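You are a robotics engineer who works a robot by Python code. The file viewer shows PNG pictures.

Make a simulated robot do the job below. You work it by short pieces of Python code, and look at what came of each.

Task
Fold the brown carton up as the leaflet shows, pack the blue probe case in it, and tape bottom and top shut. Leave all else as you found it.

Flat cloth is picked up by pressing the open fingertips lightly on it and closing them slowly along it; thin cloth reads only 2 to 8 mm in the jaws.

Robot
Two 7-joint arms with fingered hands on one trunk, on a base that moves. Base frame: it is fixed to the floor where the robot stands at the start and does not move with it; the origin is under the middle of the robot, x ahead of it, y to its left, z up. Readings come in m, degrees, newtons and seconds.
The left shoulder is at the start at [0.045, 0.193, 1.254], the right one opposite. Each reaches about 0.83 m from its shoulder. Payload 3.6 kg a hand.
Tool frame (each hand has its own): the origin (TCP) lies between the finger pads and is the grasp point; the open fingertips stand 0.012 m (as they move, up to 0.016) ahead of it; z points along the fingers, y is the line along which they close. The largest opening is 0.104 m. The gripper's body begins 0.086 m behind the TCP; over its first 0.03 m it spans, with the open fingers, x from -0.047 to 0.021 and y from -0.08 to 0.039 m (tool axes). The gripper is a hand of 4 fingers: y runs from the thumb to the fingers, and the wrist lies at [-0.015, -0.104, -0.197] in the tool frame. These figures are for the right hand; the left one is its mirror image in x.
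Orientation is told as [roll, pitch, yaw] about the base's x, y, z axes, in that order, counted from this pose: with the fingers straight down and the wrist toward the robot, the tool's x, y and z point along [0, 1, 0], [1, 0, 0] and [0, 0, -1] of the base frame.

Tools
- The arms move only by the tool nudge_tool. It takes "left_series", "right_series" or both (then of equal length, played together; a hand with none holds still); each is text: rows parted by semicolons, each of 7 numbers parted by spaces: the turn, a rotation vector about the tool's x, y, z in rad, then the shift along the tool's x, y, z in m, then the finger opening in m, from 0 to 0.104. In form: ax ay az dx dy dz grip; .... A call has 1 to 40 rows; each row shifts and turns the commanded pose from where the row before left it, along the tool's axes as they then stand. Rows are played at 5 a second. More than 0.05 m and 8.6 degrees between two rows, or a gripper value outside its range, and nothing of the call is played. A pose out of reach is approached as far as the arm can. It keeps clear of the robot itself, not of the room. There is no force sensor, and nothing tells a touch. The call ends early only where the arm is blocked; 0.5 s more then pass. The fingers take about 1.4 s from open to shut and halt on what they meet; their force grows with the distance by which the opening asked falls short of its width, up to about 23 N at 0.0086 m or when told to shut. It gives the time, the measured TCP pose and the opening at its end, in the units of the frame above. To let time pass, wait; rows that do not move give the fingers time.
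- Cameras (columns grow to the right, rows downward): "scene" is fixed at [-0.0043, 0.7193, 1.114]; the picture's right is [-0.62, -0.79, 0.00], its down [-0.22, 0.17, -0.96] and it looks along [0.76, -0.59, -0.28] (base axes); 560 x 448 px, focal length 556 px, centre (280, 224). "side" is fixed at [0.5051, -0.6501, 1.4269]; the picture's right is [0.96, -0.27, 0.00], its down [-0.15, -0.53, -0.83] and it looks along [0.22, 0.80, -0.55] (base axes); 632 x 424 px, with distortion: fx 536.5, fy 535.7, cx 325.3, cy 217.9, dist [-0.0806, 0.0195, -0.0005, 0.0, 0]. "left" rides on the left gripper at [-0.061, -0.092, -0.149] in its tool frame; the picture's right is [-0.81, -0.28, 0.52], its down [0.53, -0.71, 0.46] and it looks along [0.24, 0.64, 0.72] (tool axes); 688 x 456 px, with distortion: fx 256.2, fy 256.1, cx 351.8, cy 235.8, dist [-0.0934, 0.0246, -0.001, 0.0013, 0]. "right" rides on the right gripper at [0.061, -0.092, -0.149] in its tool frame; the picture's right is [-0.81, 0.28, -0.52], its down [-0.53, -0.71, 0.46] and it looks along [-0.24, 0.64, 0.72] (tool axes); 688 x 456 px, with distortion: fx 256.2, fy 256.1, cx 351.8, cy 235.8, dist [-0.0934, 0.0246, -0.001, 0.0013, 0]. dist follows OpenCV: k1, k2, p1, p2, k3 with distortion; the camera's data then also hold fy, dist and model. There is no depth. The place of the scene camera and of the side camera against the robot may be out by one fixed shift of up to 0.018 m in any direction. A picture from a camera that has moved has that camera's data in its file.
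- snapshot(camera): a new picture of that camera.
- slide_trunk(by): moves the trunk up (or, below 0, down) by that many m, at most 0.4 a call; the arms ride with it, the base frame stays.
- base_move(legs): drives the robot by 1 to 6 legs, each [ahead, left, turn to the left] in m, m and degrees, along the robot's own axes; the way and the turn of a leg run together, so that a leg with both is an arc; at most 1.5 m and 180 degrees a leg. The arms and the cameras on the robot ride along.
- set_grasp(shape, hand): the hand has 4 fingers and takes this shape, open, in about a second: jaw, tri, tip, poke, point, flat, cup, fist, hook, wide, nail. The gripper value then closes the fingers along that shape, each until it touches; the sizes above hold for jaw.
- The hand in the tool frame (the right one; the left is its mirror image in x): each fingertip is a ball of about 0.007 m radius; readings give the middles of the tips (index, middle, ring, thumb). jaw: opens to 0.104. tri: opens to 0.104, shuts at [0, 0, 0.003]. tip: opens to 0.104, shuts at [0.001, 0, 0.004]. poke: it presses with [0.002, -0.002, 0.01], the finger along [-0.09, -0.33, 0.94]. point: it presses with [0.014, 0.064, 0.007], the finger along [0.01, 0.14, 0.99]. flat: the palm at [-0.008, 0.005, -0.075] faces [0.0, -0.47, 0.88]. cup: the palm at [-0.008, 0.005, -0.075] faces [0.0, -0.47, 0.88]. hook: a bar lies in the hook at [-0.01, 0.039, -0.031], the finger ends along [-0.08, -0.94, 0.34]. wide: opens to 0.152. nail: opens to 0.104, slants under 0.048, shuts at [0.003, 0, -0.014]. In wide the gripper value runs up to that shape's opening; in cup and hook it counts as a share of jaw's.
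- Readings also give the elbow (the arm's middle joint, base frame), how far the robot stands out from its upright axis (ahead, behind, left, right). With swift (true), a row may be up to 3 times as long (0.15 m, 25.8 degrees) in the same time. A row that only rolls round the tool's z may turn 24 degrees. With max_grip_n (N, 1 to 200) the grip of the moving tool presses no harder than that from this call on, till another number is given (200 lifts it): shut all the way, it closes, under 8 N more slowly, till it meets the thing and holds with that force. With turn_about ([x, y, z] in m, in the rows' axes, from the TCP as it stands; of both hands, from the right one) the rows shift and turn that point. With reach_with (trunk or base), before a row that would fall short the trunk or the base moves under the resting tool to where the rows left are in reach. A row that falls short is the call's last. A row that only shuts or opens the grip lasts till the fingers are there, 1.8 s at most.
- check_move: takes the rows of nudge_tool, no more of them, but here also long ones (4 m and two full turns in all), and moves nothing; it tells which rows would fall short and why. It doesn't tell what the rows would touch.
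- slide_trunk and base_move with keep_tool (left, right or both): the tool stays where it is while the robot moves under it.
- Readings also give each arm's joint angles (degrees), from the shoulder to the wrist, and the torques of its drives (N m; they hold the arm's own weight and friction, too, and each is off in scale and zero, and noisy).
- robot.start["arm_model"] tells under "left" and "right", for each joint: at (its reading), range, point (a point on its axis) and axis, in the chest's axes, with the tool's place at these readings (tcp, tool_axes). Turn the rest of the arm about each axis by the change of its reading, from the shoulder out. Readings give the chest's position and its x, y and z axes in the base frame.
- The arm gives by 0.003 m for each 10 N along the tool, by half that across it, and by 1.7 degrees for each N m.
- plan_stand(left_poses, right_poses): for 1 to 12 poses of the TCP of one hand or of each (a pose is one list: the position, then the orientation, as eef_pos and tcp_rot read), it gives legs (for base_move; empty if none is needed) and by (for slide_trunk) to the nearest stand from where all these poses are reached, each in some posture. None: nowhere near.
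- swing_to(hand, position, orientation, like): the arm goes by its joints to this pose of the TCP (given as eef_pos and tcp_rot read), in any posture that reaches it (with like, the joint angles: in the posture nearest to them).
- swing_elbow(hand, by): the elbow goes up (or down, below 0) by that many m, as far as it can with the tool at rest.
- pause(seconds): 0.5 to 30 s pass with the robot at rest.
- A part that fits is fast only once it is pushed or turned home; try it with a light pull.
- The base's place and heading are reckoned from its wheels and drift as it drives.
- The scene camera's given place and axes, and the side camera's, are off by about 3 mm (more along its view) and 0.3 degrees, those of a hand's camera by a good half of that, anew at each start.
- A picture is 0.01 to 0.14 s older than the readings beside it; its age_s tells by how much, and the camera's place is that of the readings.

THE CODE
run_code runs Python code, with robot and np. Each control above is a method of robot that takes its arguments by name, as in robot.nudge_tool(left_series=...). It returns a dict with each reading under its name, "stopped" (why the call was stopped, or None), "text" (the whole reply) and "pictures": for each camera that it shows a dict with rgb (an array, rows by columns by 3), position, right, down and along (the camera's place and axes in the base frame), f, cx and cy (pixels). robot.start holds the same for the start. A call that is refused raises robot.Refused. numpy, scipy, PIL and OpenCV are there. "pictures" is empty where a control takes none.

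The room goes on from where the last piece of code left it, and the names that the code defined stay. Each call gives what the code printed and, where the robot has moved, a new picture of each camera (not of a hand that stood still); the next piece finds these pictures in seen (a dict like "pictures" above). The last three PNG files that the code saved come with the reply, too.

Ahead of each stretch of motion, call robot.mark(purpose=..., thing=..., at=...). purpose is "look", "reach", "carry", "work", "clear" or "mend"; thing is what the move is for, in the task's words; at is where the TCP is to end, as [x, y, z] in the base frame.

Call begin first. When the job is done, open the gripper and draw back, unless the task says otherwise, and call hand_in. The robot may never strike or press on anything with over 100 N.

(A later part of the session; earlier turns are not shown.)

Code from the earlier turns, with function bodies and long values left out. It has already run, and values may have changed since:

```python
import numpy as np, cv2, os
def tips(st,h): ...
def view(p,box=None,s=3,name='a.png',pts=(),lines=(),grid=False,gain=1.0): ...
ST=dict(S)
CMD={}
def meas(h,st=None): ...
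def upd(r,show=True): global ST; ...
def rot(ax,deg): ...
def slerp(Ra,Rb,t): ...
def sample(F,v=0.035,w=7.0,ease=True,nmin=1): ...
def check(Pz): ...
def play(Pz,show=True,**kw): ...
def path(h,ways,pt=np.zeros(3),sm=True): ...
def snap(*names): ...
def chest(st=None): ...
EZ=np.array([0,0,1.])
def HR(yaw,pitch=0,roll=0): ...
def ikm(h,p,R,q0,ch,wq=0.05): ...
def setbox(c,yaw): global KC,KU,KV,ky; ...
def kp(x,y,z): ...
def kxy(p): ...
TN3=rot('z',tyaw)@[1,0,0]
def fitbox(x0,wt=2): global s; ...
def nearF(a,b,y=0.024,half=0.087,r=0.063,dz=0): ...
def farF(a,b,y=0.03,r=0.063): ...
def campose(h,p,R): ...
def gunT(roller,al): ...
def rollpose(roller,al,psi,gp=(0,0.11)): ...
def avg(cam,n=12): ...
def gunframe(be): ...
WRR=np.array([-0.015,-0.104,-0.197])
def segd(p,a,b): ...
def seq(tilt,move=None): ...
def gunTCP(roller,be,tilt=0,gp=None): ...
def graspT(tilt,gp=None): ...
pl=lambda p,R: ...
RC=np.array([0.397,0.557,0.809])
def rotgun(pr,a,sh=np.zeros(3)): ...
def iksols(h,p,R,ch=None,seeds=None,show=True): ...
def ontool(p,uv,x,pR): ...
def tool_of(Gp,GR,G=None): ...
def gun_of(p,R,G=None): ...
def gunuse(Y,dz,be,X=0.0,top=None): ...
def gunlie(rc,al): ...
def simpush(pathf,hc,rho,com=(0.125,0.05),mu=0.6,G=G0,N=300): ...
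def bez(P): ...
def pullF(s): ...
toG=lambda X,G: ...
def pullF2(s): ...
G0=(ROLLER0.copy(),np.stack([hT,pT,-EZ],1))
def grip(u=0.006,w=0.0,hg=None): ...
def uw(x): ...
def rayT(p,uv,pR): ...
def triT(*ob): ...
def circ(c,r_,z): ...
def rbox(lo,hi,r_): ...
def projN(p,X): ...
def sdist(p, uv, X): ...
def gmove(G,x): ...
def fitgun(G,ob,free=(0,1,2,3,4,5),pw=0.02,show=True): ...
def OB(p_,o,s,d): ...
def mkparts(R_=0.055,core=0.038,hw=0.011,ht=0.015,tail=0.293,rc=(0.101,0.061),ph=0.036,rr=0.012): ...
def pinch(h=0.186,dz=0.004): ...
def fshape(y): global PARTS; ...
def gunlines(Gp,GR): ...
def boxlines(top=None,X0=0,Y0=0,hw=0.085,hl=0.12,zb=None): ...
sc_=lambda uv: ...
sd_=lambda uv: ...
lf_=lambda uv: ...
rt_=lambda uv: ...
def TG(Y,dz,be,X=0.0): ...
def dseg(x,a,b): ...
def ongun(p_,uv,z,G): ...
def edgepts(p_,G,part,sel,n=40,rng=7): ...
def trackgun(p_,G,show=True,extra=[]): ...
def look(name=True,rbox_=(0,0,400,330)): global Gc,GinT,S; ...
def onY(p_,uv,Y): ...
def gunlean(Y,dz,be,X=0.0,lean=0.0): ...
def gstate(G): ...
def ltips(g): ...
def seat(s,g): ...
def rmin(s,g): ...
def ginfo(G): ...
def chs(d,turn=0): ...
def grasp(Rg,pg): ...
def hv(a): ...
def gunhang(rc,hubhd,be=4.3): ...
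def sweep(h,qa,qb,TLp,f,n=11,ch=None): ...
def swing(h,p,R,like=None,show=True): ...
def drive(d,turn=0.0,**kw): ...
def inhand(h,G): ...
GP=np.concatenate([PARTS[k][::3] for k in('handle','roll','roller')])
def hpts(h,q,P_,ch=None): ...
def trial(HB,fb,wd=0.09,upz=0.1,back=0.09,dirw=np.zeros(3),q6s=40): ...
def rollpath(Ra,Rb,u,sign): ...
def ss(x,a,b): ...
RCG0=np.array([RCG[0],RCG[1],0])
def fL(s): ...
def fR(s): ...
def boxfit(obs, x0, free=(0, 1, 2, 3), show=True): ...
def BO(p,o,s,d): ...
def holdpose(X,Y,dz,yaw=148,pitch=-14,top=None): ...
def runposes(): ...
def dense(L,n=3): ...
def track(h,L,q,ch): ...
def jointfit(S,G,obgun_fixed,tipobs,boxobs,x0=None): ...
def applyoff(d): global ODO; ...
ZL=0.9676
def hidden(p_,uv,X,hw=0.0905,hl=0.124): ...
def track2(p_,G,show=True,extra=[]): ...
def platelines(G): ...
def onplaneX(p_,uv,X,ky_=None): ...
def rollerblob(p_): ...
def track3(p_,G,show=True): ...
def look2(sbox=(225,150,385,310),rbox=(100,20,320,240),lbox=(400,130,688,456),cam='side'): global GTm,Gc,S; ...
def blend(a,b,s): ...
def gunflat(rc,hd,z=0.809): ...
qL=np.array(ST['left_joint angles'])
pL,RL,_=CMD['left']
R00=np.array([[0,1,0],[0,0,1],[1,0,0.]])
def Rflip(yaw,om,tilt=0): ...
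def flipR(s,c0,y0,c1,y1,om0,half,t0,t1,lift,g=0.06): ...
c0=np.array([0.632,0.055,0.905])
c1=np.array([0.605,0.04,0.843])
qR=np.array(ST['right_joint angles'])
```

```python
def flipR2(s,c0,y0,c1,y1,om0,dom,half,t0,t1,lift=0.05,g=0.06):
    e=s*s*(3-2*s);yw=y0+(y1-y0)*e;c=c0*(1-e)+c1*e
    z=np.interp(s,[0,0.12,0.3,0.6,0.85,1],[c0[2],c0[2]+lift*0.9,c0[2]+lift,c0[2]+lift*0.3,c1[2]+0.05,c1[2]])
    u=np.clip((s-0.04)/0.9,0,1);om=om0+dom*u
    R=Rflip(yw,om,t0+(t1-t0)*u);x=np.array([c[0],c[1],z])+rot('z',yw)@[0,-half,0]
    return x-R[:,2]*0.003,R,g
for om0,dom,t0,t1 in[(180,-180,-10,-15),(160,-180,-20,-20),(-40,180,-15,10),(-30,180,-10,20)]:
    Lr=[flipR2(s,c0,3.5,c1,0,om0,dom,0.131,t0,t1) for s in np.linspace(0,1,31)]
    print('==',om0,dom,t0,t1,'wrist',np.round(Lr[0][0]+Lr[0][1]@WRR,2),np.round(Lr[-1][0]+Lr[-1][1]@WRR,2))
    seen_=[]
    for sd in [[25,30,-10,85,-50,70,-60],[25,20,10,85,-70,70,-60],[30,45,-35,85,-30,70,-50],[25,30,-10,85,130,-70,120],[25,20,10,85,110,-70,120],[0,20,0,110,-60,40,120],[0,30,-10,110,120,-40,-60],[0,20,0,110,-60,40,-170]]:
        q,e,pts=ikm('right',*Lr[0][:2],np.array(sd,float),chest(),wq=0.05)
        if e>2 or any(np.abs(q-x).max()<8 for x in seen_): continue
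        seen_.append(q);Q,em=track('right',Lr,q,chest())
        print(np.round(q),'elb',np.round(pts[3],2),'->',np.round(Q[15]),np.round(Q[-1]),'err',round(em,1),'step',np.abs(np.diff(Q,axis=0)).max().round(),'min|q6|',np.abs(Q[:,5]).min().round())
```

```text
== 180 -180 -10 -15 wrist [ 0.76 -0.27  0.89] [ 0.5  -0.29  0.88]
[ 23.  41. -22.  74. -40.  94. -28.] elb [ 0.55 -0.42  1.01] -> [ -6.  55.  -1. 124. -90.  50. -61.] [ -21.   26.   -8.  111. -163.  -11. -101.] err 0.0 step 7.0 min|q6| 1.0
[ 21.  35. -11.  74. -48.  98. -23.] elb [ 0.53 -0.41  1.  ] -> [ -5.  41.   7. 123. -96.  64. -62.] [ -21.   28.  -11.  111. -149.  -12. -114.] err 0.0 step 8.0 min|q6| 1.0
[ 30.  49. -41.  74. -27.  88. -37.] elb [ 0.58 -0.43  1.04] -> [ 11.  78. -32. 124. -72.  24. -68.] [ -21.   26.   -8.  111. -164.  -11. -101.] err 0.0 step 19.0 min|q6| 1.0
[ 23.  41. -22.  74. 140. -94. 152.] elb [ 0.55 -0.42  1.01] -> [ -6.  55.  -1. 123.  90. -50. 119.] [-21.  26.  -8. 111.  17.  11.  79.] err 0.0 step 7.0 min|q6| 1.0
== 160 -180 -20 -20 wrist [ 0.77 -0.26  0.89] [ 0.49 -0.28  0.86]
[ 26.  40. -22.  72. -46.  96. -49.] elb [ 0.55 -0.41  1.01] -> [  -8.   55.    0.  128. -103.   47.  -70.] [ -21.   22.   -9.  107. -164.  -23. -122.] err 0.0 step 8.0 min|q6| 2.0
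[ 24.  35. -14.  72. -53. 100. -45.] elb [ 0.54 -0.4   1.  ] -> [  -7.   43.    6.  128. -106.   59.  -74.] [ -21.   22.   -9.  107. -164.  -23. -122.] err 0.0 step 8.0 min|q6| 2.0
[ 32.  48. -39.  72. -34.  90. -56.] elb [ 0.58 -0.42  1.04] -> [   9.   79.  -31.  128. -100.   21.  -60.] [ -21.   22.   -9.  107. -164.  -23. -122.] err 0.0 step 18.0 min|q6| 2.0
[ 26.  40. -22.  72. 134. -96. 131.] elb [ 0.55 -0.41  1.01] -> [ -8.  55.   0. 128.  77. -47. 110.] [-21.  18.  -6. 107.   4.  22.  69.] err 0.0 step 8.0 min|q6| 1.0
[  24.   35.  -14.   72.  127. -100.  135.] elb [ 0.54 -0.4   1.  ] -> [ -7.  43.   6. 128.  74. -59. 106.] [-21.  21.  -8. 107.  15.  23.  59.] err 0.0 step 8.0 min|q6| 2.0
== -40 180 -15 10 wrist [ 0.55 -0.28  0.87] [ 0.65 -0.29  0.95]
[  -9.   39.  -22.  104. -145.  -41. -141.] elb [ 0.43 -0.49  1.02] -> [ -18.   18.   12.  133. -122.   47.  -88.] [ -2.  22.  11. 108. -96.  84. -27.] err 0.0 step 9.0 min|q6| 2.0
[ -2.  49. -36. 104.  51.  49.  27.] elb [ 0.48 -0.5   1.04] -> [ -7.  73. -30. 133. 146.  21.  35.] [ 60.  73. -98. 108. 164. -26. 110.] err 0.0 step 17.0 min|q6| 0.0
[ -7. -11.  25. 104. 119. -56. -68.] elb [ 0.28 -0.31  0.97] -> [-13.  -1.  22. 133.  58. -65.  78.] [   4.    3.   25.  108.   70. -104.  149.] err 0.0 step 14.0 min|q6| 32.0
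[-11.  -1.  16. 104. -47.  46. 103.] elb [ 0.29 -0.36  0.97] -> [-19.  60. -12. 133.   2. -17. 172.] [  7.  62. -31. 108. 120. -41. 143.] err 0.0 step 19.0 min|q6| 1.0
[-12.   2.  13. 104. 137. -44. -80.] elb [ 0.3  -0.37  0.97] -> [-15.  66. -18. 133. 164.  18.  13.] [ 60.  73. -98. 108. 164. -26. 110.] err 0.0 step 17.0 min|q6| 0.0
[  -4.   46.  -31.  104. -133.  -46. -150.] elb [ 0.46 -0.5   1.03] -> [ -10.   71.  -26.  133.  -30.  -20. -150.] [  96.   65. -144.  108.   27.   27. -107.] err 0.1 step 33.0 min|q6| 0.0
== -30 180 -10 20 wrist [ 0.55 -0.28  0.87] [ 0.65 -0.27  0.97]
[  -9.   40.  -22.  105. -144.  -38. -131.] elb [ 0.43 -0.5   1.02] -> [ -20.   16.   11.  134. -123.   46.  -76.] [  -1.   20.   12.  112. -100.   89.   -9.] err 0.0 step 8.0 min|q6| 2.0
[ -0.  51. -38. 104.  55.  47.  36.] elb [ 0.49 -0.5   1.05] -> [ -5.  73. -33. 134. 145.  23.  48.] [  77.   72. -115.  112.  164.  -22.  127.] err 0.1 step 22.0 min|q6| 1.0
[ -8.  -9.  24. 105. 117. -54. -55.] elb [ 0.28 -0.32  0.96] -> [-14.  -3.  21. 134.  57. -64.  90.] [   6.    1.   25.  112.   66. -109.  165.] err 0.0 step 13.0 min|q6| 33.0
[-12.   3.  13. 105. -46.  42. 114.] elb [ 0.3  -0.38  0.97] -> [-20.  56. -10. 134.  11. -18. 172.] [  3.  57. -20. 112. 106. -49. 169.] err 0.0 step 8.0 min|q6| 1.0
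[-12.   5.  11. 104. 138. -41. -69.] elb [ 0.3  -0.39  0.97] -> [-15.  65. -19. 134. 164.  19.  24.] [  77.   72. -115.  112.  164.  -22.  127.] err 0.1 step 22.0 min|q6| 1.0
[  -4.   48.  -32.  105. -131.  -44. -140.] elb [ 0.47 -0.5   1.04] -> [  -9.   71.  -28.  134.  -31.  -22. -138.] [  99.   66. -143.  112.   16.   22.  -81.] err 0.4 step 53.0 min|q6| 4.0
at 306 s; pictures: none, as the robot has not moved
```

```python
Gk=gunflat((0.425,0.505),150);pk,Rk=tool_of(*Gk)
pL,RL,_=CMD['left']
w1=(pL+np.array([-0.01,0.05,0.03]),RL,0.0);w2=(pk*0.6+pL*0.4+EZ*0.09,slerp(RL,Rk,0.55),0.0)
FL=path('left',[w1,w2,(pk+EZ*0.06,Rk,0.0),(pk+EZ*0.022,Rk,0.0)])
pr_,Rr_,_=CMD['right']
fr=path('right',[(pr_+np.array([0.002,-0.004,0.035]),Rr_,0.104),(pr_+np.array([0.005,-0.10,0.06]),HR(155,-14),0.104)])
Pz=sample({'left':FL,'right':lambda s:fr(ss(s,0.08,0.9))},v=0.03,w=7)
zs=[];dl=[]
for a,R,_ in Pz['left']:
    G=gun_of(a,R);X=G[0]+GP@G[1].T;zs.append(X[:,2].min());dl.append((X@TN3).max())
print(np.round(zs,3),max(dl))
r=check(Pz)
if 'every row is in reach' in r['text'] and min(zs)>0.795:
    robot.mark(purpose='carry',thing='tape gun',at=[float(x) for x in pk])
    r=play(Pz)
    S=snap();Gc,GTm=track3(S['left'],gun_of(*meas('left')))
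    print(np.round(Gc[1],3),Gc[0],Gc[0]+Gc[1]@RCG0)
    view(S['left'],(160,130,688,456),2,'a.png',lines=gunlines(*Gc),gain=1.3)
```

```text
[0.88  0.893 0.894 0.892 0.889 0.887 0.885 0.884 0.884 0.883 0.882 0.881 0.879 0.877 0.874 0.871 0.866 0.861 0.856 0.85  0.841 0.819 0.805] 0.7454200097644655
23 rows; check: every row is in reach
left fingertips at the last pose, as now bent (base frame): [[0.461, 0.547, 0.835], [0.447, 0.557, 0.834], [0.431, 0.563, 0.841], [0.394, 0.451, 0.843]]
right fingertips at the last pose, as now bent (base frame): [[0.678, -0.049, 1.025], [0.68, -0.025, 1.019], [0.698, -0.008, 1.022], [0.708, -0.094, 1.034]]
t 311.7
left [0.4228 0.5028 0.8421] [ 7.6  2.7 57.5] err mm [-4.9  1.   1.6] deg [0.3 0.1 0.3] gap 0.1002 q [102.5, 61.5, -122.5, 84.3, 43.8, -41.1, 76.8]
right [ 0.7655 -0.0766  0.9754] [  0.2 -13.5 155. ] err mm [ 0.7 -1.2 -0.6] deg [-0.4 -0.4  0. ] gap 0.0 q [89.0, 45.7, -75.7, 61.7, -53.5, 97.7, 75.2]
track 53 23 res 0.26 roller in hand [-101.8  -53.8   -1.5] roll [ 4.   2.2 11.9] [-2.5 -8.7 -2.9] | roller k [-144.   341.8 -135. ] axis [-0.01 -1.  ] beta 92.0
[[-0.868  0.495  0.015]
 [ 0.495  0.869 -0.01 ]
 [-0.018 -0.001 -1.   ]] [0.4789 0.4027 0.8326] [0.419  0.5072 0.8307]
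at 312 s; pictures: scene, right, left, side, a.png
```

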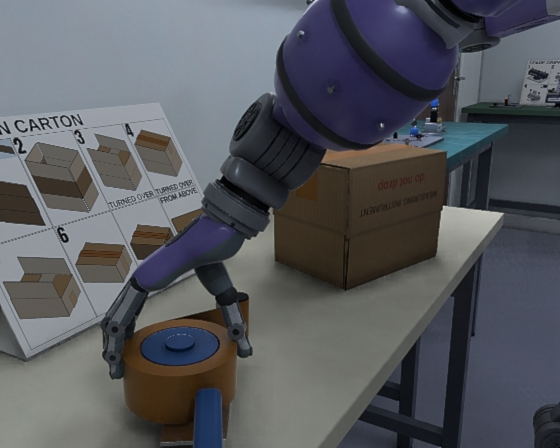

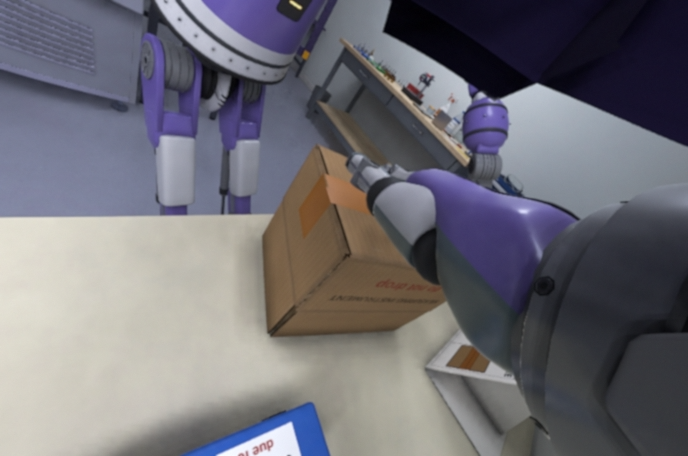

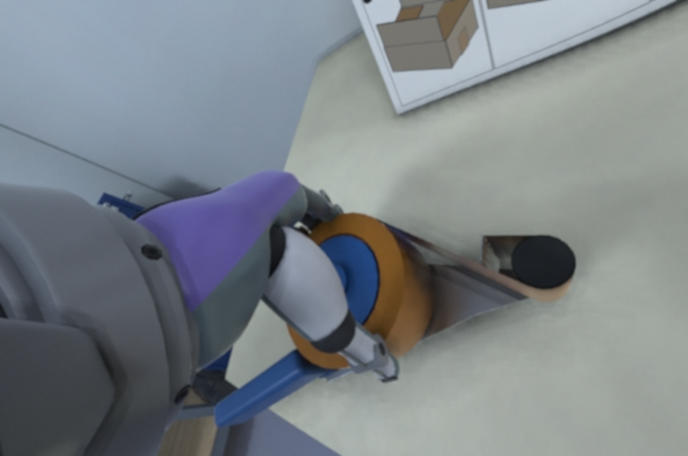

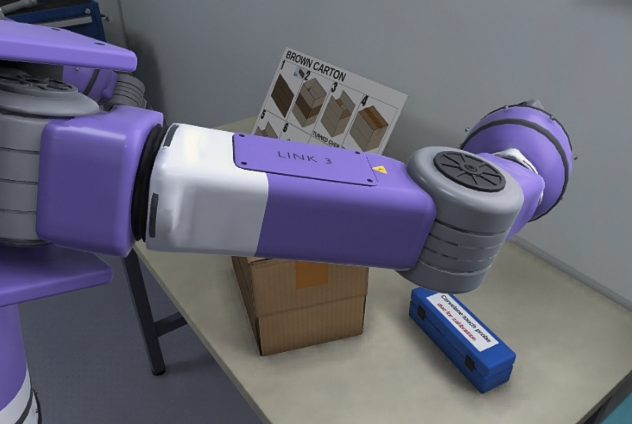

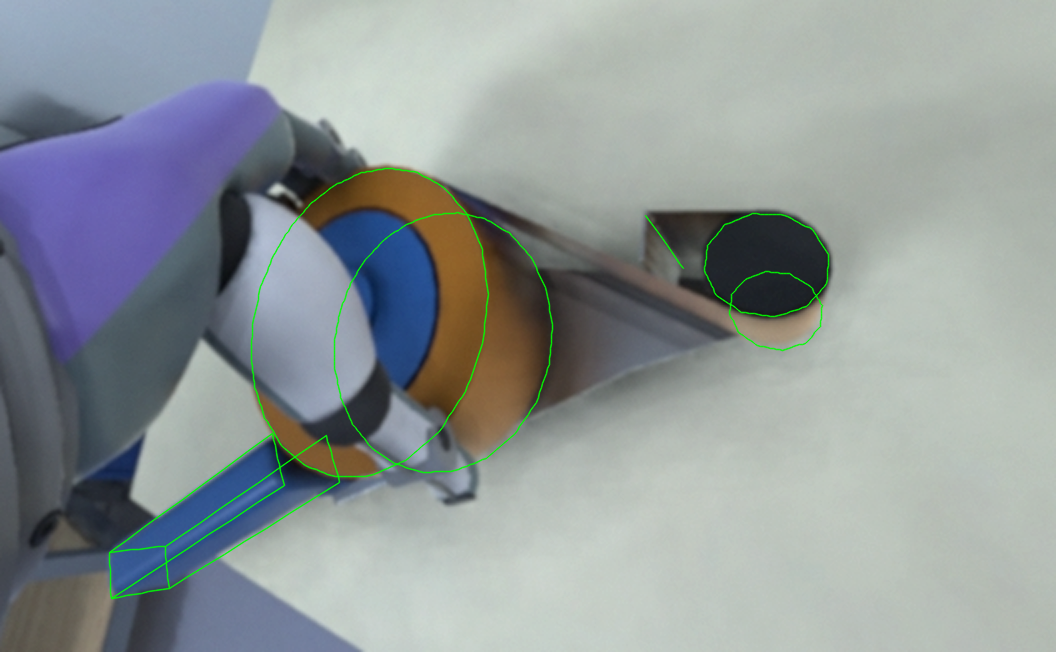

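```python
p0,R0_,_=CMD['left']
pd=p0-EZ*0.0228
robot.mark(purpose='carry',thing='tape gun',at=[float(x) for x in pd])
r=play({'left':[(p0-EZ*0.009,R0_,0.0),(p0-EZ*0.018,R0_,0.0),(pd,R0_,0.0),(pd,R0_,0.0)]},show=False)
print(meas('left')[0],ST['left_joint torques'])
robot.mark(purpose='clear',thing='tape gun',at=[float(x) for x in pd+EZ*0.09])
r=play({'left':[(pd,R0_,0.135)]},show=False)
PK=snap('left')['left'];Gpark,_=track3(PK,gun_of(*meas('left'),G=GTm));print(np.round(Gpark[1],3),Gpark[0]+Gpark[1]@RCG0)
up=pd+np.array([0.02,-0.03,0.10])
r=play({'left':[(pd+EZ*0.015,R0_,0.135),(pd+EZ*0.042,R0_,0.135),(pd+np.array([0.006,-0.01,0.075]),R0_,0.125),(up,R0_,0.104)]})
S=snap();view(S['left'],(160,130,688,456),2,'a.png',lines=gunlines(*Gpark),gain=1.3)
```

```text
[0.4227 0.5028 0.8205] [11.93, 0.96, 5.55, -0.85, -0.27, 0.15, 0.08]
track 53 23 res 0.40 roller in hand [-99.6 -54.5  -2.4] roll [ 6.   1.9 10.6] [-1.8 -8.1 -2.6] | roller k [-145.4  340.6 -156.2] axis [-0.018 -1.   ] beta 90.9
[[-0.864  0.503 -0.001]
 [ 0.503  0.864 -0.018]
 [-0.008 -0.016 -1.   ]] [0.4185 0.5065 0.8096]
t 315.6
left [0.4434 0.4722 0.9164] [ 7.6  2.9 57.5] err mm [-4.3  0.4 -1.3] deg [0.1 0.2 0.3] gap 0.1071 q [113.2, 65.5, -120.5, 97.3, 48.6, -54.3, 73.0]
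right [ 0.7655 -0.077   0.9752] [  0.2 -13.5 155. ] err mm [ 0.7 -1.6 -0.8] deg [-0.4 -0.4  0. ] gap 0.0 q [89.3, 45.9, -75.6, 62.0, -53.4, 97.7, 75.5]
at 316 s; pictures: scene, left, side, a.png
```

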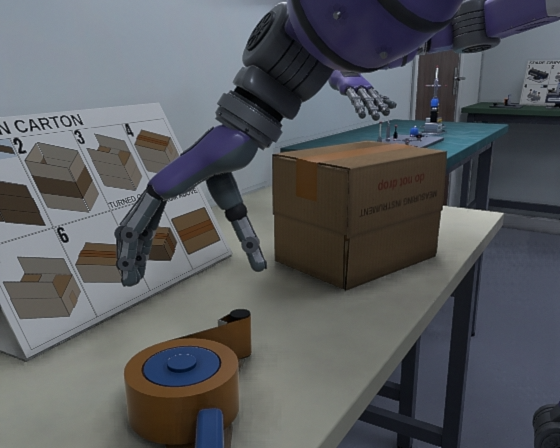

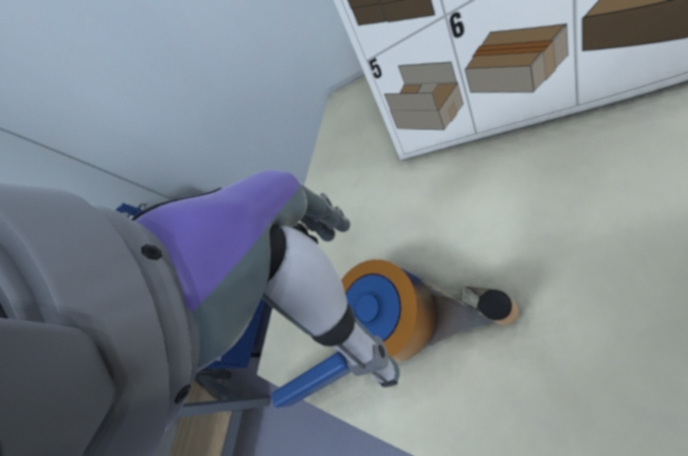

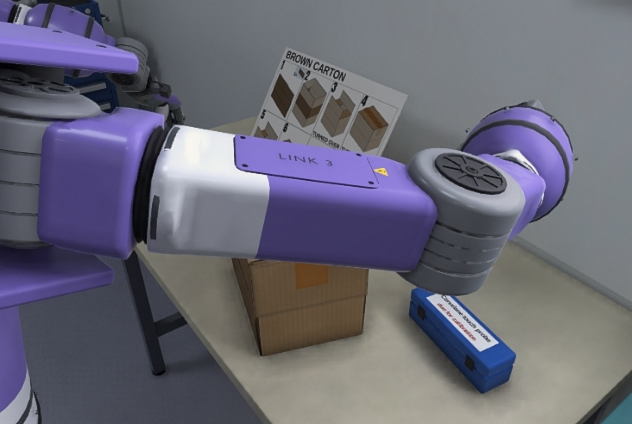

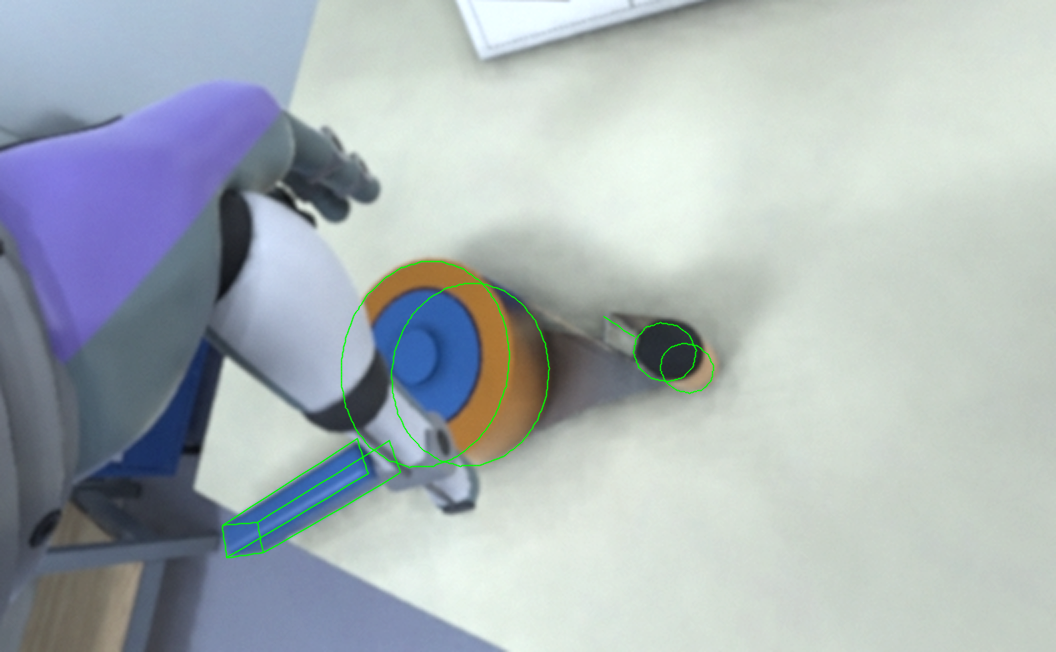

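```python
for h in CMD:
    p,R=meas(h);CMD[h]=(p,R,CMD[h][2])
S={c:avg(c,6) for c in('scene','side','right')}
view(S['scene'],(255,125,465,300),6,'a.png',gain=1.5)
view(S['right'],(240,130,460,350),5,'b.png',gain=1.4)
view(S['side'],(225,245,385,365),6,'c.png',gain=1.4)
```

```text
0.6637526748980987
0.6635243166003094
4.92517923273403
at 316 s; pictures: a.png, b.png, c.png
```

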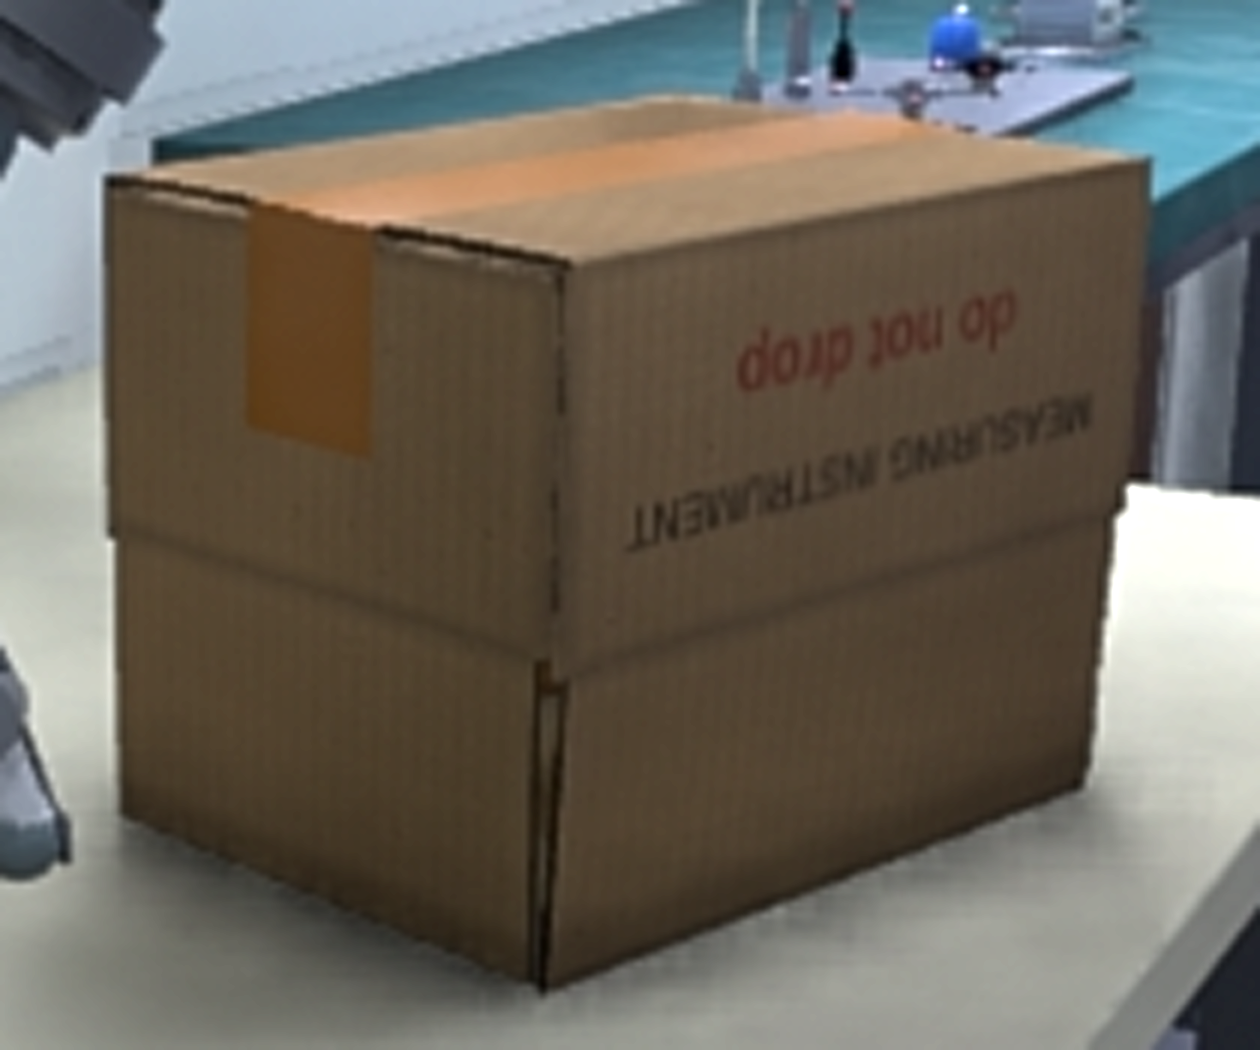

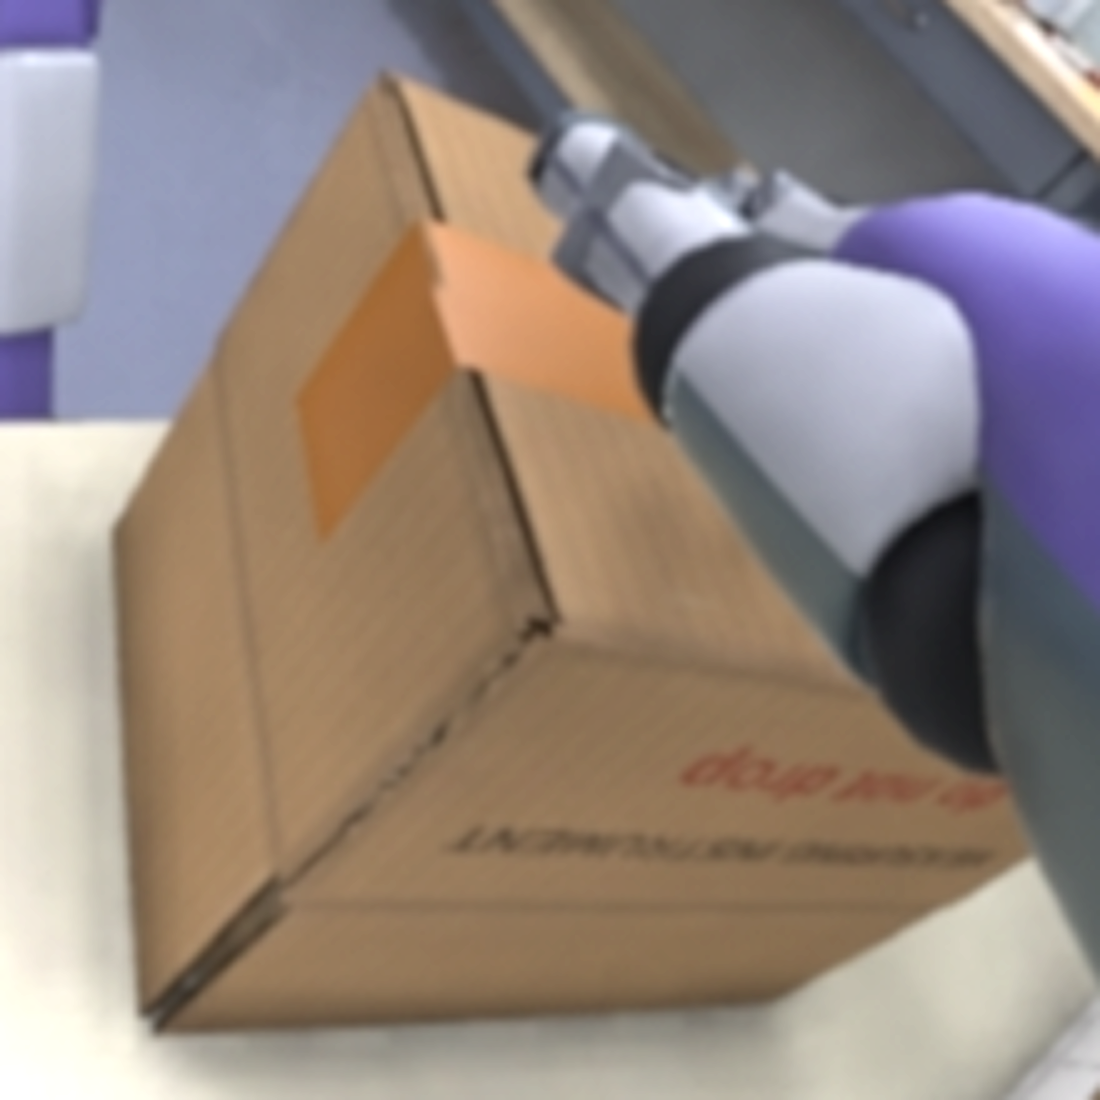

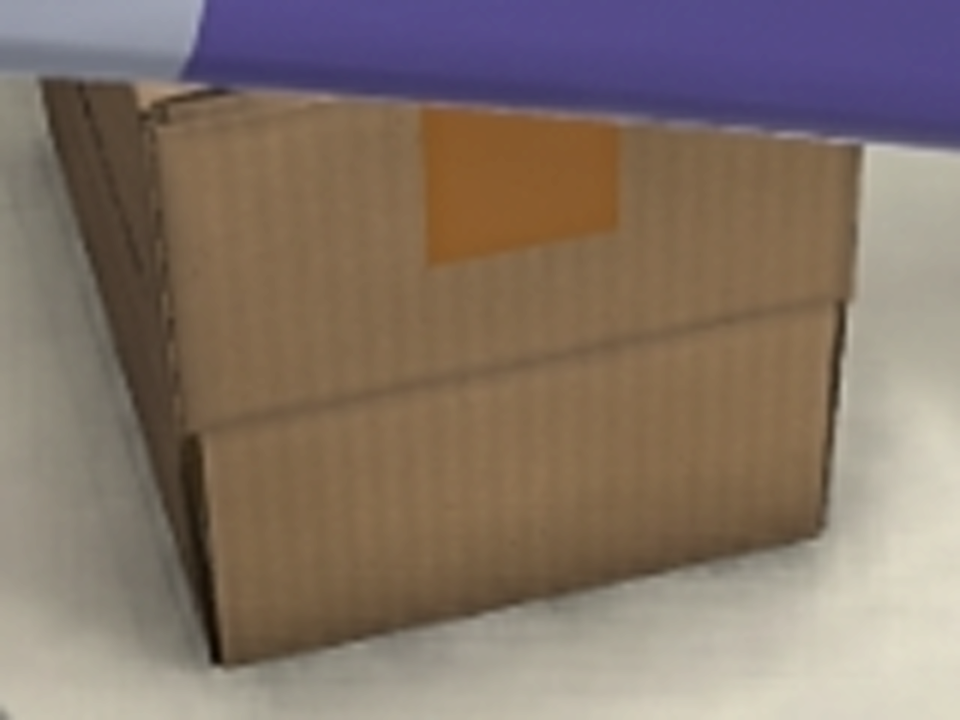

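```python
obsB=BO(S['scene'],(255,125),6,{(1,1,0):(105,177),(-1,1,0):(570,262),(-1,-1,0):(1152,158),(1,-1,0):(672,94),(1,1,-0.104):(108,537),(-1,-1,-0.104):(1126,510)})
obsB+=BO(S['side'],(225,245),6,{(-1,-1,0):(145,114),(-1,-1,-0.104):(186,434),(1,-1,-0.104):(853,298)})
xB=boxfit(obsB,[0.63,0.055,3,0.97,0.0865,0.1205],free=(0,1,2,3,5))
obR=BO(S['right'],(240,130),5,{(1,-1,0):(548,625),(-1,-1,0):(383,74),(1,-1,-0.104):(278,893),(-1,-1,-0.104):(215,365)})
xR=boxfit(obR,[*xB[:3],0.968,0.0865,0.1205],free=(0,1,2,3))
setbox(xB[:2],xB[2])
robot.mark(purpose='reach',thing='brown carton',at=[float(x) for x in kp(0,0.13,0.905)])
upd(robot.set_grasp(shape='point',hand='left'),False);upd(robot.set_grasp(shape='jaw',hand='right'),False)
for h in('left','right'):
    p,R=meas(h);print(h,np.round((np.array(tips(ST,h))-p)@R,4),ST[h+'_finger_gap'])
S=snap();view(S['scene'],(60,100,320,330),4,'a.png',gain=1.4)
```

```text
box [0.6368 0.0542 3.4637 0.9699 0.0865 0.1191] res [-0.3 -0.8  0.5 -0.9 -0.7 -0.4  0.6  0.2 -0.4  0.3 -1.1  0.6  0.6 -0.4 -0.5  2.1 -0.8  0.4]
box [0.6367 0.057  2.3646 0.9659 0.0865 0.1205] res [-0.6  0.1  0.2  0.2  0.6  0.3 -0.1 -2. ]
left [[-0.0127  0.0589  0.0033]
 [ 0.0103 -0.0072 -0.0579]
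 [ 0.0242 -0.009  -0.0623]
 [-0.018   0.0311 -0.0268]] 0.0
right [[ 0.0065  0.0604  0.0024]
 [-0.0112  0.0611  0.0038]
 [-0.0278  0.0638 -0.0017]
 [ 0.0088 -0.0535  0.0044]] 0.0981
at 318 s; pictures: scene, right, left, side, a.png
```

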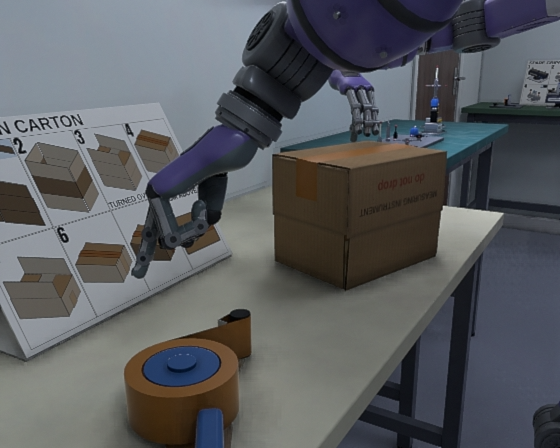

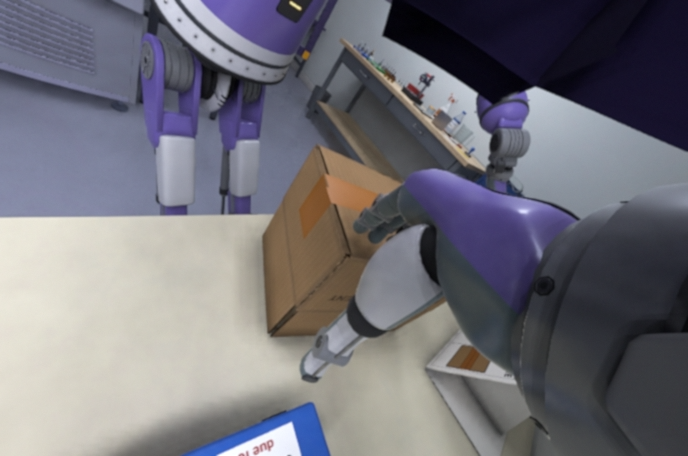

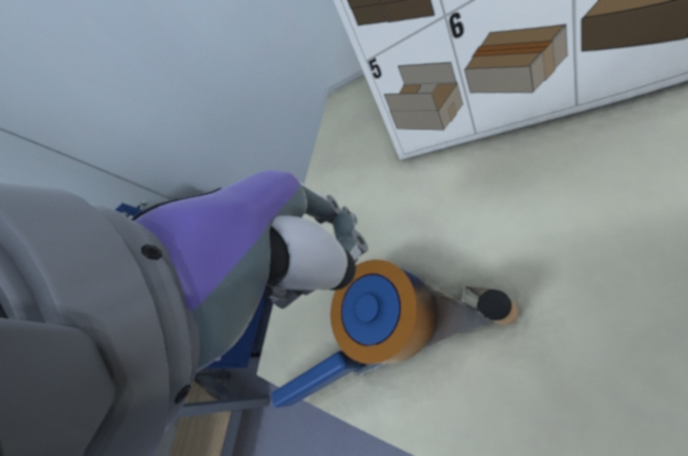

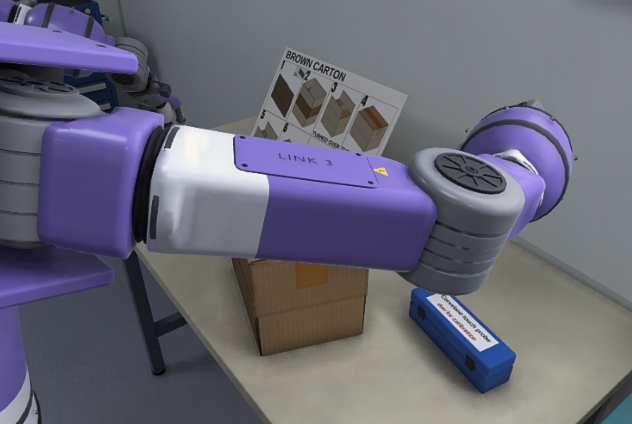

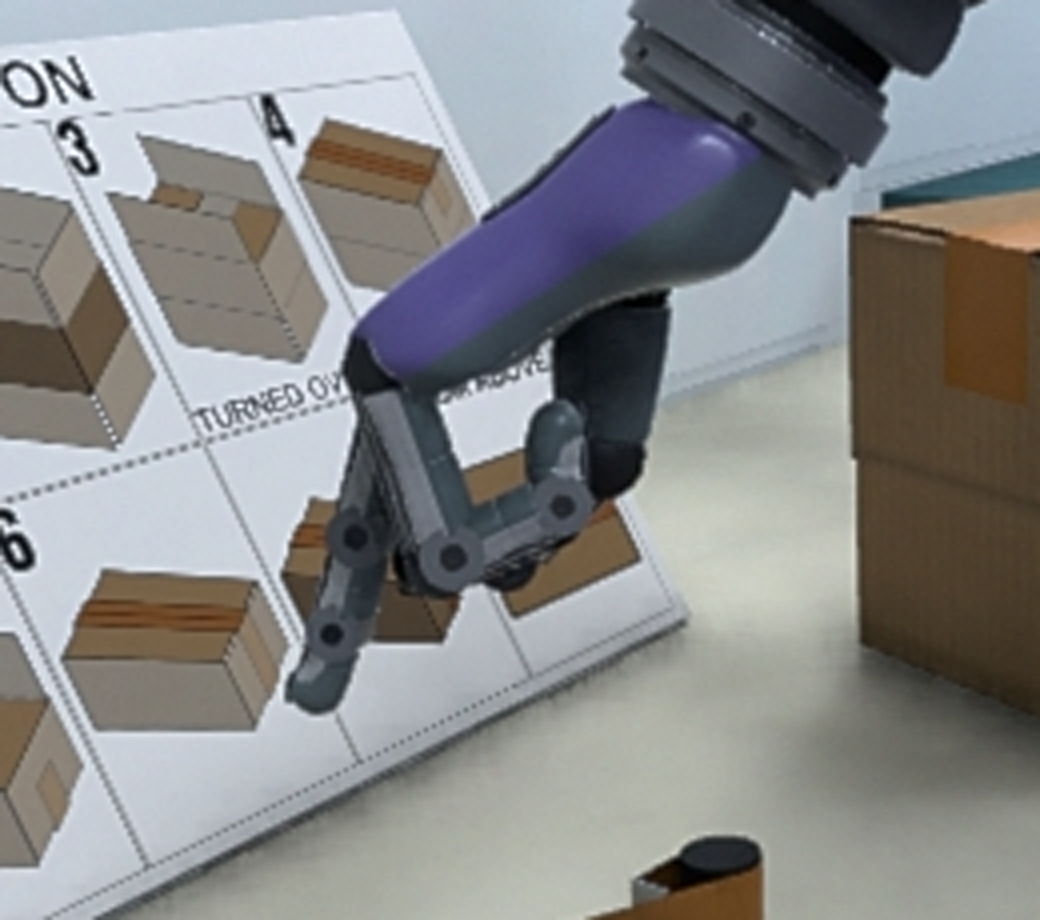

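```python
setbox((0.6368,0.0555),3.0)
PT=np.array([-0.0135,0.062,0.001])
Rh_=np.array([[0,1,0],[0,0,-1],[-1,0,0.]])
def Rpiv(yaw,rho=30,th=15,ya=10): return rot('z',yaw+ya)@rot('x',th)@Rh_@rot('z',-rho)
print(np.round(Rpiv(0),2))
ZA=ZL-0.060
c0=kp(0,0,ZA);c1=np.array([0.612,0.045,0.7795+0.060]);y0,y1=3.0,0.0
JT=np.array([[0.006,0.042,0.0035],[-0.011,0.042,0.004],[-0.028,0.043,0.0],[0,-0.042,0.0025]])
TI=-12
def Rdrv(yaw,om): return Rflip(yaw,om,TI)@rot('x',-1.4)
print('depths',np.round(JT@Rdrv(0,180).T@[0,1,0],4))
MIDR=(JT[0]+JT[3])/2
def axis(s):
    e=s*s*(3-2*s);yw=y0+(y1-y0)*e;c=c0*(1-e)+c1*e
    u=np.clip((s-0.07)/0.85,0,1);u=0.5*u+0.5*u*u*(3-2*u);a=np.radians(180*u)
    need=max(-min(x*np.sin(a)+z*np.cos(a) for x in(-0.095,0.095) for z in(-0.13,0.06)),0)
    z=np.interp(s,[0,0.08,0.2,0.4,0.6,0.8,0.92,1],[ZA,ZA+0.022,ZA+0.052,ZA+0.052,ZA+0.02,c1[2]+0.062,c1[2]+0.02,c1[2]])
    return np.array([c[0],c[1],z]),yw,180*u,z-need-0.7795
print([round(axis(s)[3],3) for s in np.linspace(0,1,21)])
def flipF(half):
    def fl(s):
        c,yw,a,_=axis(s);R=Rpiv(yw);return (c+rot('z',yw)@[0,half,0]-R@PT,R,CMD['left'][2])
    def fr(s):
        c,yw,a,_=axis(s);R=Rdrv(yw,180-a);return (c+rot('z',yw)@[0,-half,0]-R@MIDR,R,0.07)
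    return fl,fr
fl,fr=flipF(0.155)
Pz=sample({'left':path('left',[(np.array([0.53,0.36,0.97]),slerp(CMD['left'][1],fl(0)[1],0.55),CMD['left'][2]),fl(0)])},v=0.03,w=7)
fl2,fr2=flipF(0.128);PF=sample({'left':fl2,'right':fr2},v=0.02,w=6)
Q,em=track('left',Pz['left']+PF['left'],np.array(ST['left_joint angles']),chest());print('L',np.round(Q[[5,10,len(Pz['left']),-1]]),em,np.abs(np.diff(Q,axis=0)).max())
qF,e,pts=ikm('right',*fr(0)[:2],np.array([21,35,-11,74,-48,98,-23.]),chest());print(np.round(qF),e)
Q,em=track('right',PF['right'],qF,chest());print('R',len(Q),np.round(Q[::6]),np.round(Q[-1]),em,np.abs(np.diff(Q,axis=0)).max())
HRJ=np.concatenate([JT,[[0,0.06,-0.04],[-0.047,0.03,-0.1],[0.024,-0.05,-0.1],[0.075,-0.092,-0.149],[-0.015,-0.104,-0.197]]])
def boxd(T,hw=0.088,hl=0.123):
    K=np.array([kxy(t) for t in T]);d=np.maximum(np.abs(K-[0,0,(ZL+0.78)/2])-[hw,hl,(ZL-0.78)/2],0);return np.linalg.norm(d,axis=1).min()
qa=np.array(ST['right_joint angles'])
for s in np.linspace(0,1,9):
    T,pts,(p,R)=hpts('right',qa+(qF-qa)*s,HRJ);print(np.round(p,3),'box %.3f'%boxd(T),'zmin %.3f'%T[:,2].min(),'cam',np.round(T[-2],2),'wrist',np.round(T[-1],2))
```

```text
[[-0.53  0.83  0.17]
 [ 0.13  0.28 -0.95]
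 [-0.84 -0.48 -0.26]]
depths [ 0.0037  0.0006 -0.0068  0.0034]
[np.float64(-0.002), np.float64(0.012), np.float64(0.02), np.float64(0.022), np.float64(0.026), np.float64(0.02), np.float64(0.02), np.float64(0.026), np.float64(0.039), np.float64(0.052), np.float64(0.068), np.float64(0.049), np.float64(0.036), np.float64(0.03), np.float64(0.029), np.float64(0.032), np.float64(0.036), np.float64(0.03), np.float64(0.023), np.float64(0.012), np.float64(-0.0)]
L [[ 111.   65. -111.   91.   95.  -45.   48.]
 [  91.   61.  -98.   90.  130.  -36.   27.]
 [  79.   57.  -91.   95.  142.  -29.   18.]
 [  67.   51.  -86.   83.  147.  -33.    3.]] 0.0030392325651663723 8.89379764419364
[ 22.  41. -17.  72. -40. 100. -29.] 0.04053145392342199
R 33 [[  23.   39.  -18.   75.  -41.   96.  -26.]
 [  16.   48.  -10.   99.  -55.   82.  -36.]
 [   4.   53.   -1.  117.  -76.   66.  -49.]
 [ -11.   49.    3.  130. -107.   49.  -59.]
 [ -21.   35.    1.  133. -141.   29.  -77.]
 [ -22.   25.   -7.  115. -163.   -8.  -97.]] [ -19.   24.  -10.  107. -164.  -15. -100.] 0.0018576123068528327 7.841122752381074
[ 0.766 -0.075  0.976] box 0.014 zmin 0.964 cam [ 0.85 -0.2   1.1 ] wrist [ 0.91 -0.12  1.14]
[ 0.74  -0.061  0.954] box 0.000 zmin 0.937 cam [ 0.84 -0.19  1.05] wrist [ 0.89 -0.13  1.1 ]
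[ 0.716 -0.051  0.938] box 0.000 zmin 0.919 cam [ 0.83 -0.19  0.99] wrist [ 0.88 -0.14  1.06]
[ 0.694 -0.045  0.926] box 0.000 zmin 0.907 cam [ 0.82 -0.19  0.94] wrist [ 0.86 -0.15  1.03]
[ 0.677 -0.044  0.918] box 0.000 zmin 0.901 cam [ 0.8  -0.19  0.9 ] wrist [ 0.85 -0.17  0.99]
[ 0.663 -0.049  0.914] box 0.000 zmin 0.868 cam [ 0.78 -0.19  0.87] wrist [ 0.83 -0.19  0.96]
[ 0.654 -0.06   0.912] box 0.000 zmin 0.840 cam [ 0.77 -0.19  0.84] wrist [ 0.81 -0.22  0.93]
[ 0.649 -0.078  0.91 ] box 0.003 zmin 0.819 cam [ 0.76 -0.21  0.82] wrist [ 0.79 -0.25  0.91]
[ 0.645 -0.103  0.91 ] box 0.032 zmin 0.806 cam [ 0.75 -0.23  0.81] wrist [ 0.76 -0.29  0.88]
at 318 s; pictures: none, as the robot has not moved
```

```python
OM0=170
def flipF(half,g=0.07):
    def fl(s):
        c,yw,a,_=axis(s);R=Rpiv(yw);return (c+rot('z',yw)@[0,half,0]-R@PT,R,CMD['left'][2])
    def fr(s):
        c,yw,a,_=axis(s);R=Rdrv(yw,OM0-a);return (c+rot('z',yw)@[0,-half,0]-R@MIDR,R,g)
    return fl,fr
fl,fr=flipF(0.15)
pr_,Rr_,_=CMD['right']
midR=(np.array([0.72,-0.175,0.965]),slerp(Rr_,fr(0)[1],0.45),0.07)
Pz=sample({'left':path('left',[(np.array([0.53,0.36,0.97]),slerp(CMD['left'][1],fl(0)[1],0.55),CMD['left'][2]),fl(0)]),'right':path('right',[(pr_+np.array([0.0,-0.05,0.012]),slerp(Rr_,midR[1],0.3),0.085),midR])},v=0.03,w=7)
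print([round(boxd(p+HRJ*[1,1.3,1]@R.T),3) for p,R,_ in Pz['right']])
Q,em=track('right',Pz['right'],np.array(ST['right_joint angles']),chest());qa=Q[-1]
qF,e,pts=ikm('right',*fr(0)[:2],np.array([21,35,-11,74,-48,98,-30.]),chest(),wq=0.1);print(np.round(qa),np.round(qF),e)
for s in np.linspace(0,1,7):
    T,pts,(p,R)=hpts('right',qa+(qF-qa)*s,HRJ);print(np.round(p,3),'box %.3f'%boxd(T),'zmin %.3f'%T[:,2].min(),'cam',np.round(T[-2],2),'wrist',np.round(T[-1],2))
HLP=np.array([PT,[-0.018,0.031,-0.027],[0.01,0.04,-0.02],[0.03,0.04,-0.025],[0.047,0.03,-0.1],[-0.061,-0.092,-0.149],[0.015,-0.104,-0.197]])
print([round(boxd(p+HLP@R.T),3) for p,R,_ in Pz['left']],min((p+HLP@R.T)[:,2].min() for p,R,_ in Pz['left']))
r=check(Pz)
```

```text
[np.float64(0.018), np.float64(0.02), np.float64(0.022), np.float64(0.026), np.float64(0.032), np.float64(0.037), np.float64(0.042), np.float64(0.048), np.float64(0.054), np.float64(0.061), np.float64(0.068), np.float64(0.076), np.float64(0.085), np.float64(0.089)]
[ 64.  79. -68.  90. -31.  79.  17.] [ 20.  39. -12.  76. -49.  98. -32.] 0.01889109924529643
[ 0.72  -0.175  0.965] box 0.090 zmin 0.956 cam [ 0.8  -0.35  0.99] wrist [ 0.83 -0.32  1.09]
[ 0.709 -0.143  0.959] box 0.066 zmin 0.953 cam [ 0.81 -0.3   0.97] wrist [ 0.83 -0.29  1.07]
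[ 0.695 -0.117  0.952] box 0.046 zmin 0.940 cam [ 0.81 -0.27  0.94] wrist [ 0.83 -0.27  1.04]
[ 0.682 -0.098  0.945] box 0.024 zmin 0.913 cam [ 0.81 -0.24  0.91] wrist [ 0.82 -0.26  1.01]
[ 0.669 -0.088  0.937] box 0.013 zmin 0.885 cam [ 0.8  -0.22  0.88] wrist [ 0.81 -0.26  0.98]
[ 0.657 -0.088  0.925] box 0.014 zmin 0.855 cam [ 0.78 -0.21  0.86] wrist [ 0.79 -0.27  0.94]
[ 0.645 -0.098  0.91 ] box 0.027 zmin 0.824 cam [ 0.76 -0.22  0.82] wrist [ 0.77 -0.29  0.9 ]
[np.float64(0.223), np.float64(0.231), np.float64(0.239), np.float64(0.248), np.float64(0.248), np.float64(0.231), np.float64(0.211), np.float64(0.187), np.float64(0.158), np.float64(0.129), np.float64(0.1), np.float64(0.071), np.float64(0.042), np.float64(0.027)] 0.8885660200492506
14 rows; check: every row is in reach
left fingertips at the last pose, as now bent (base frame): [[0.627, 0.201, 0.91], [0.548, 0.24, 0.939], [0.537, 0.246, 0.928], [0.601, 0.22, 0.936]]
right fingertips at the last pose, as now bent (base frame): [[0.662, -0.17, 0.968], [0.663, -0.158, 0.98], [0.667, -0.149, 0.995], [0.778, -0.179, 0.954]]
at 320 s; pictures: scene, right, side
```

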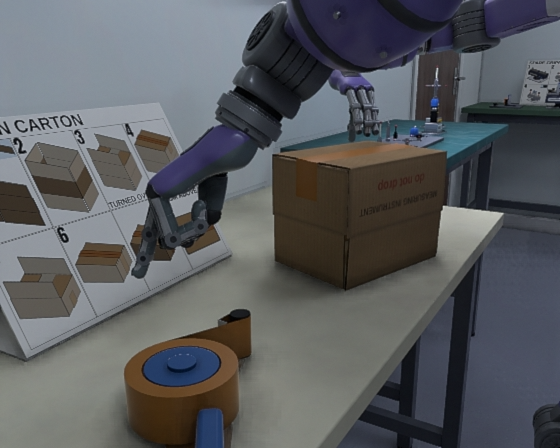

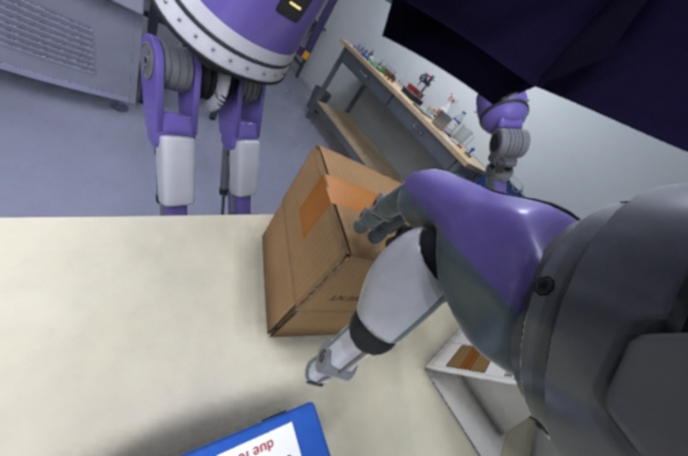

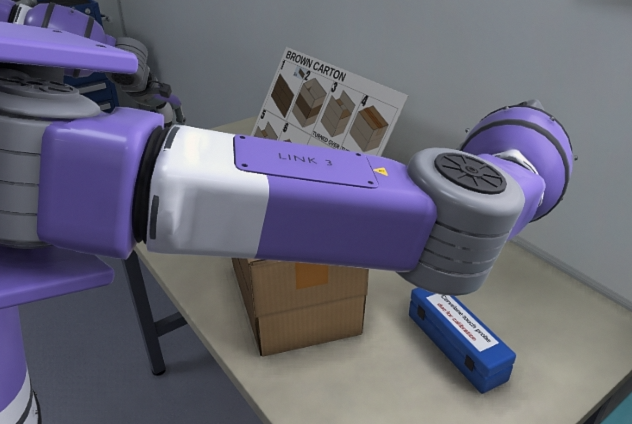

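```python
robot.mark(purpose='reach',thing='brown carton',at=[float(x) for x in flipF(0.128)[1](0)[0]])
r=play(Pz,show=False)
pS,RS,_=flipF(0.168)[1](0)
qF,e,pts=ikm('right',pS,RS,np.array([20,39,-12,76,-49,98,-32.]),chest(),wq=0.1)
r=swing('right',pS,RS,qF)
for h in('left','right'):
    p,R=meas(h);print(h,np.round((np.array(tips(ST,h))-p)@R,4),np.round([kxy(t) for t in tips(ST,h)],4))
S=snap()
BL=boxlines(hw=0.0865,hl=0.1205,top=ZL)
view(S['left'],None,2,'a.png',gain=1.4,lines=BL);view(S['right'],None,2,'b.png',gain=1.4,lines=BL)
```

```text
t 325.5
left [0.573  0.1872 0.9279] [-72.8  28.8  21.6] err mm [ 2.  -0.6  1.4] deg [ 0.  -0.1  0.1] gap 0.0 q [76.6, 56.2, -88.4, 90.0, 143.8, -32.9, 14.9]
right [ 0.6455 -0.1156  0.9101] [-102.    10.5 -175.6] err mm [0.1 0.2 0.2] deg [ 0.3 -0.2  0.1] gap 0.0712 q [19.6, 43.0, -14.6, 75.3, -45.0, 98.5, -35.3]
left [[-0.0127  0.0589  0.0033]
 [ 0.0103 -0.0072 -0.0579]
 [ 0.0242 -0.009  -0.0623]
 [-0.018   0.0311 -0.0268]] [[-0.0006  0.1465  0.9093]
 [-0.0781  0.1893  0.9378]
 [-0.0877  0.1948  0.9281]
 [-0.026   0.1666  0.9349]]
right [[ 0.0052  0.0423  0.0038]
 [-0.0111  0.0416  0.0044]
 [-0.0275  0.0435 -0.0008]
 [-0.0002 -0.0434  0.0021]] [[-0.0412 -0.1675  0.8982]
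 [-0.0434 -0.1704  0.9141]
 [-0.0477 -0.179   0.9285]
 [ 0.0422 -0.1683  0.9186]]
at 326 s; pictures: scene, right, left, side, a.png, b.png
```

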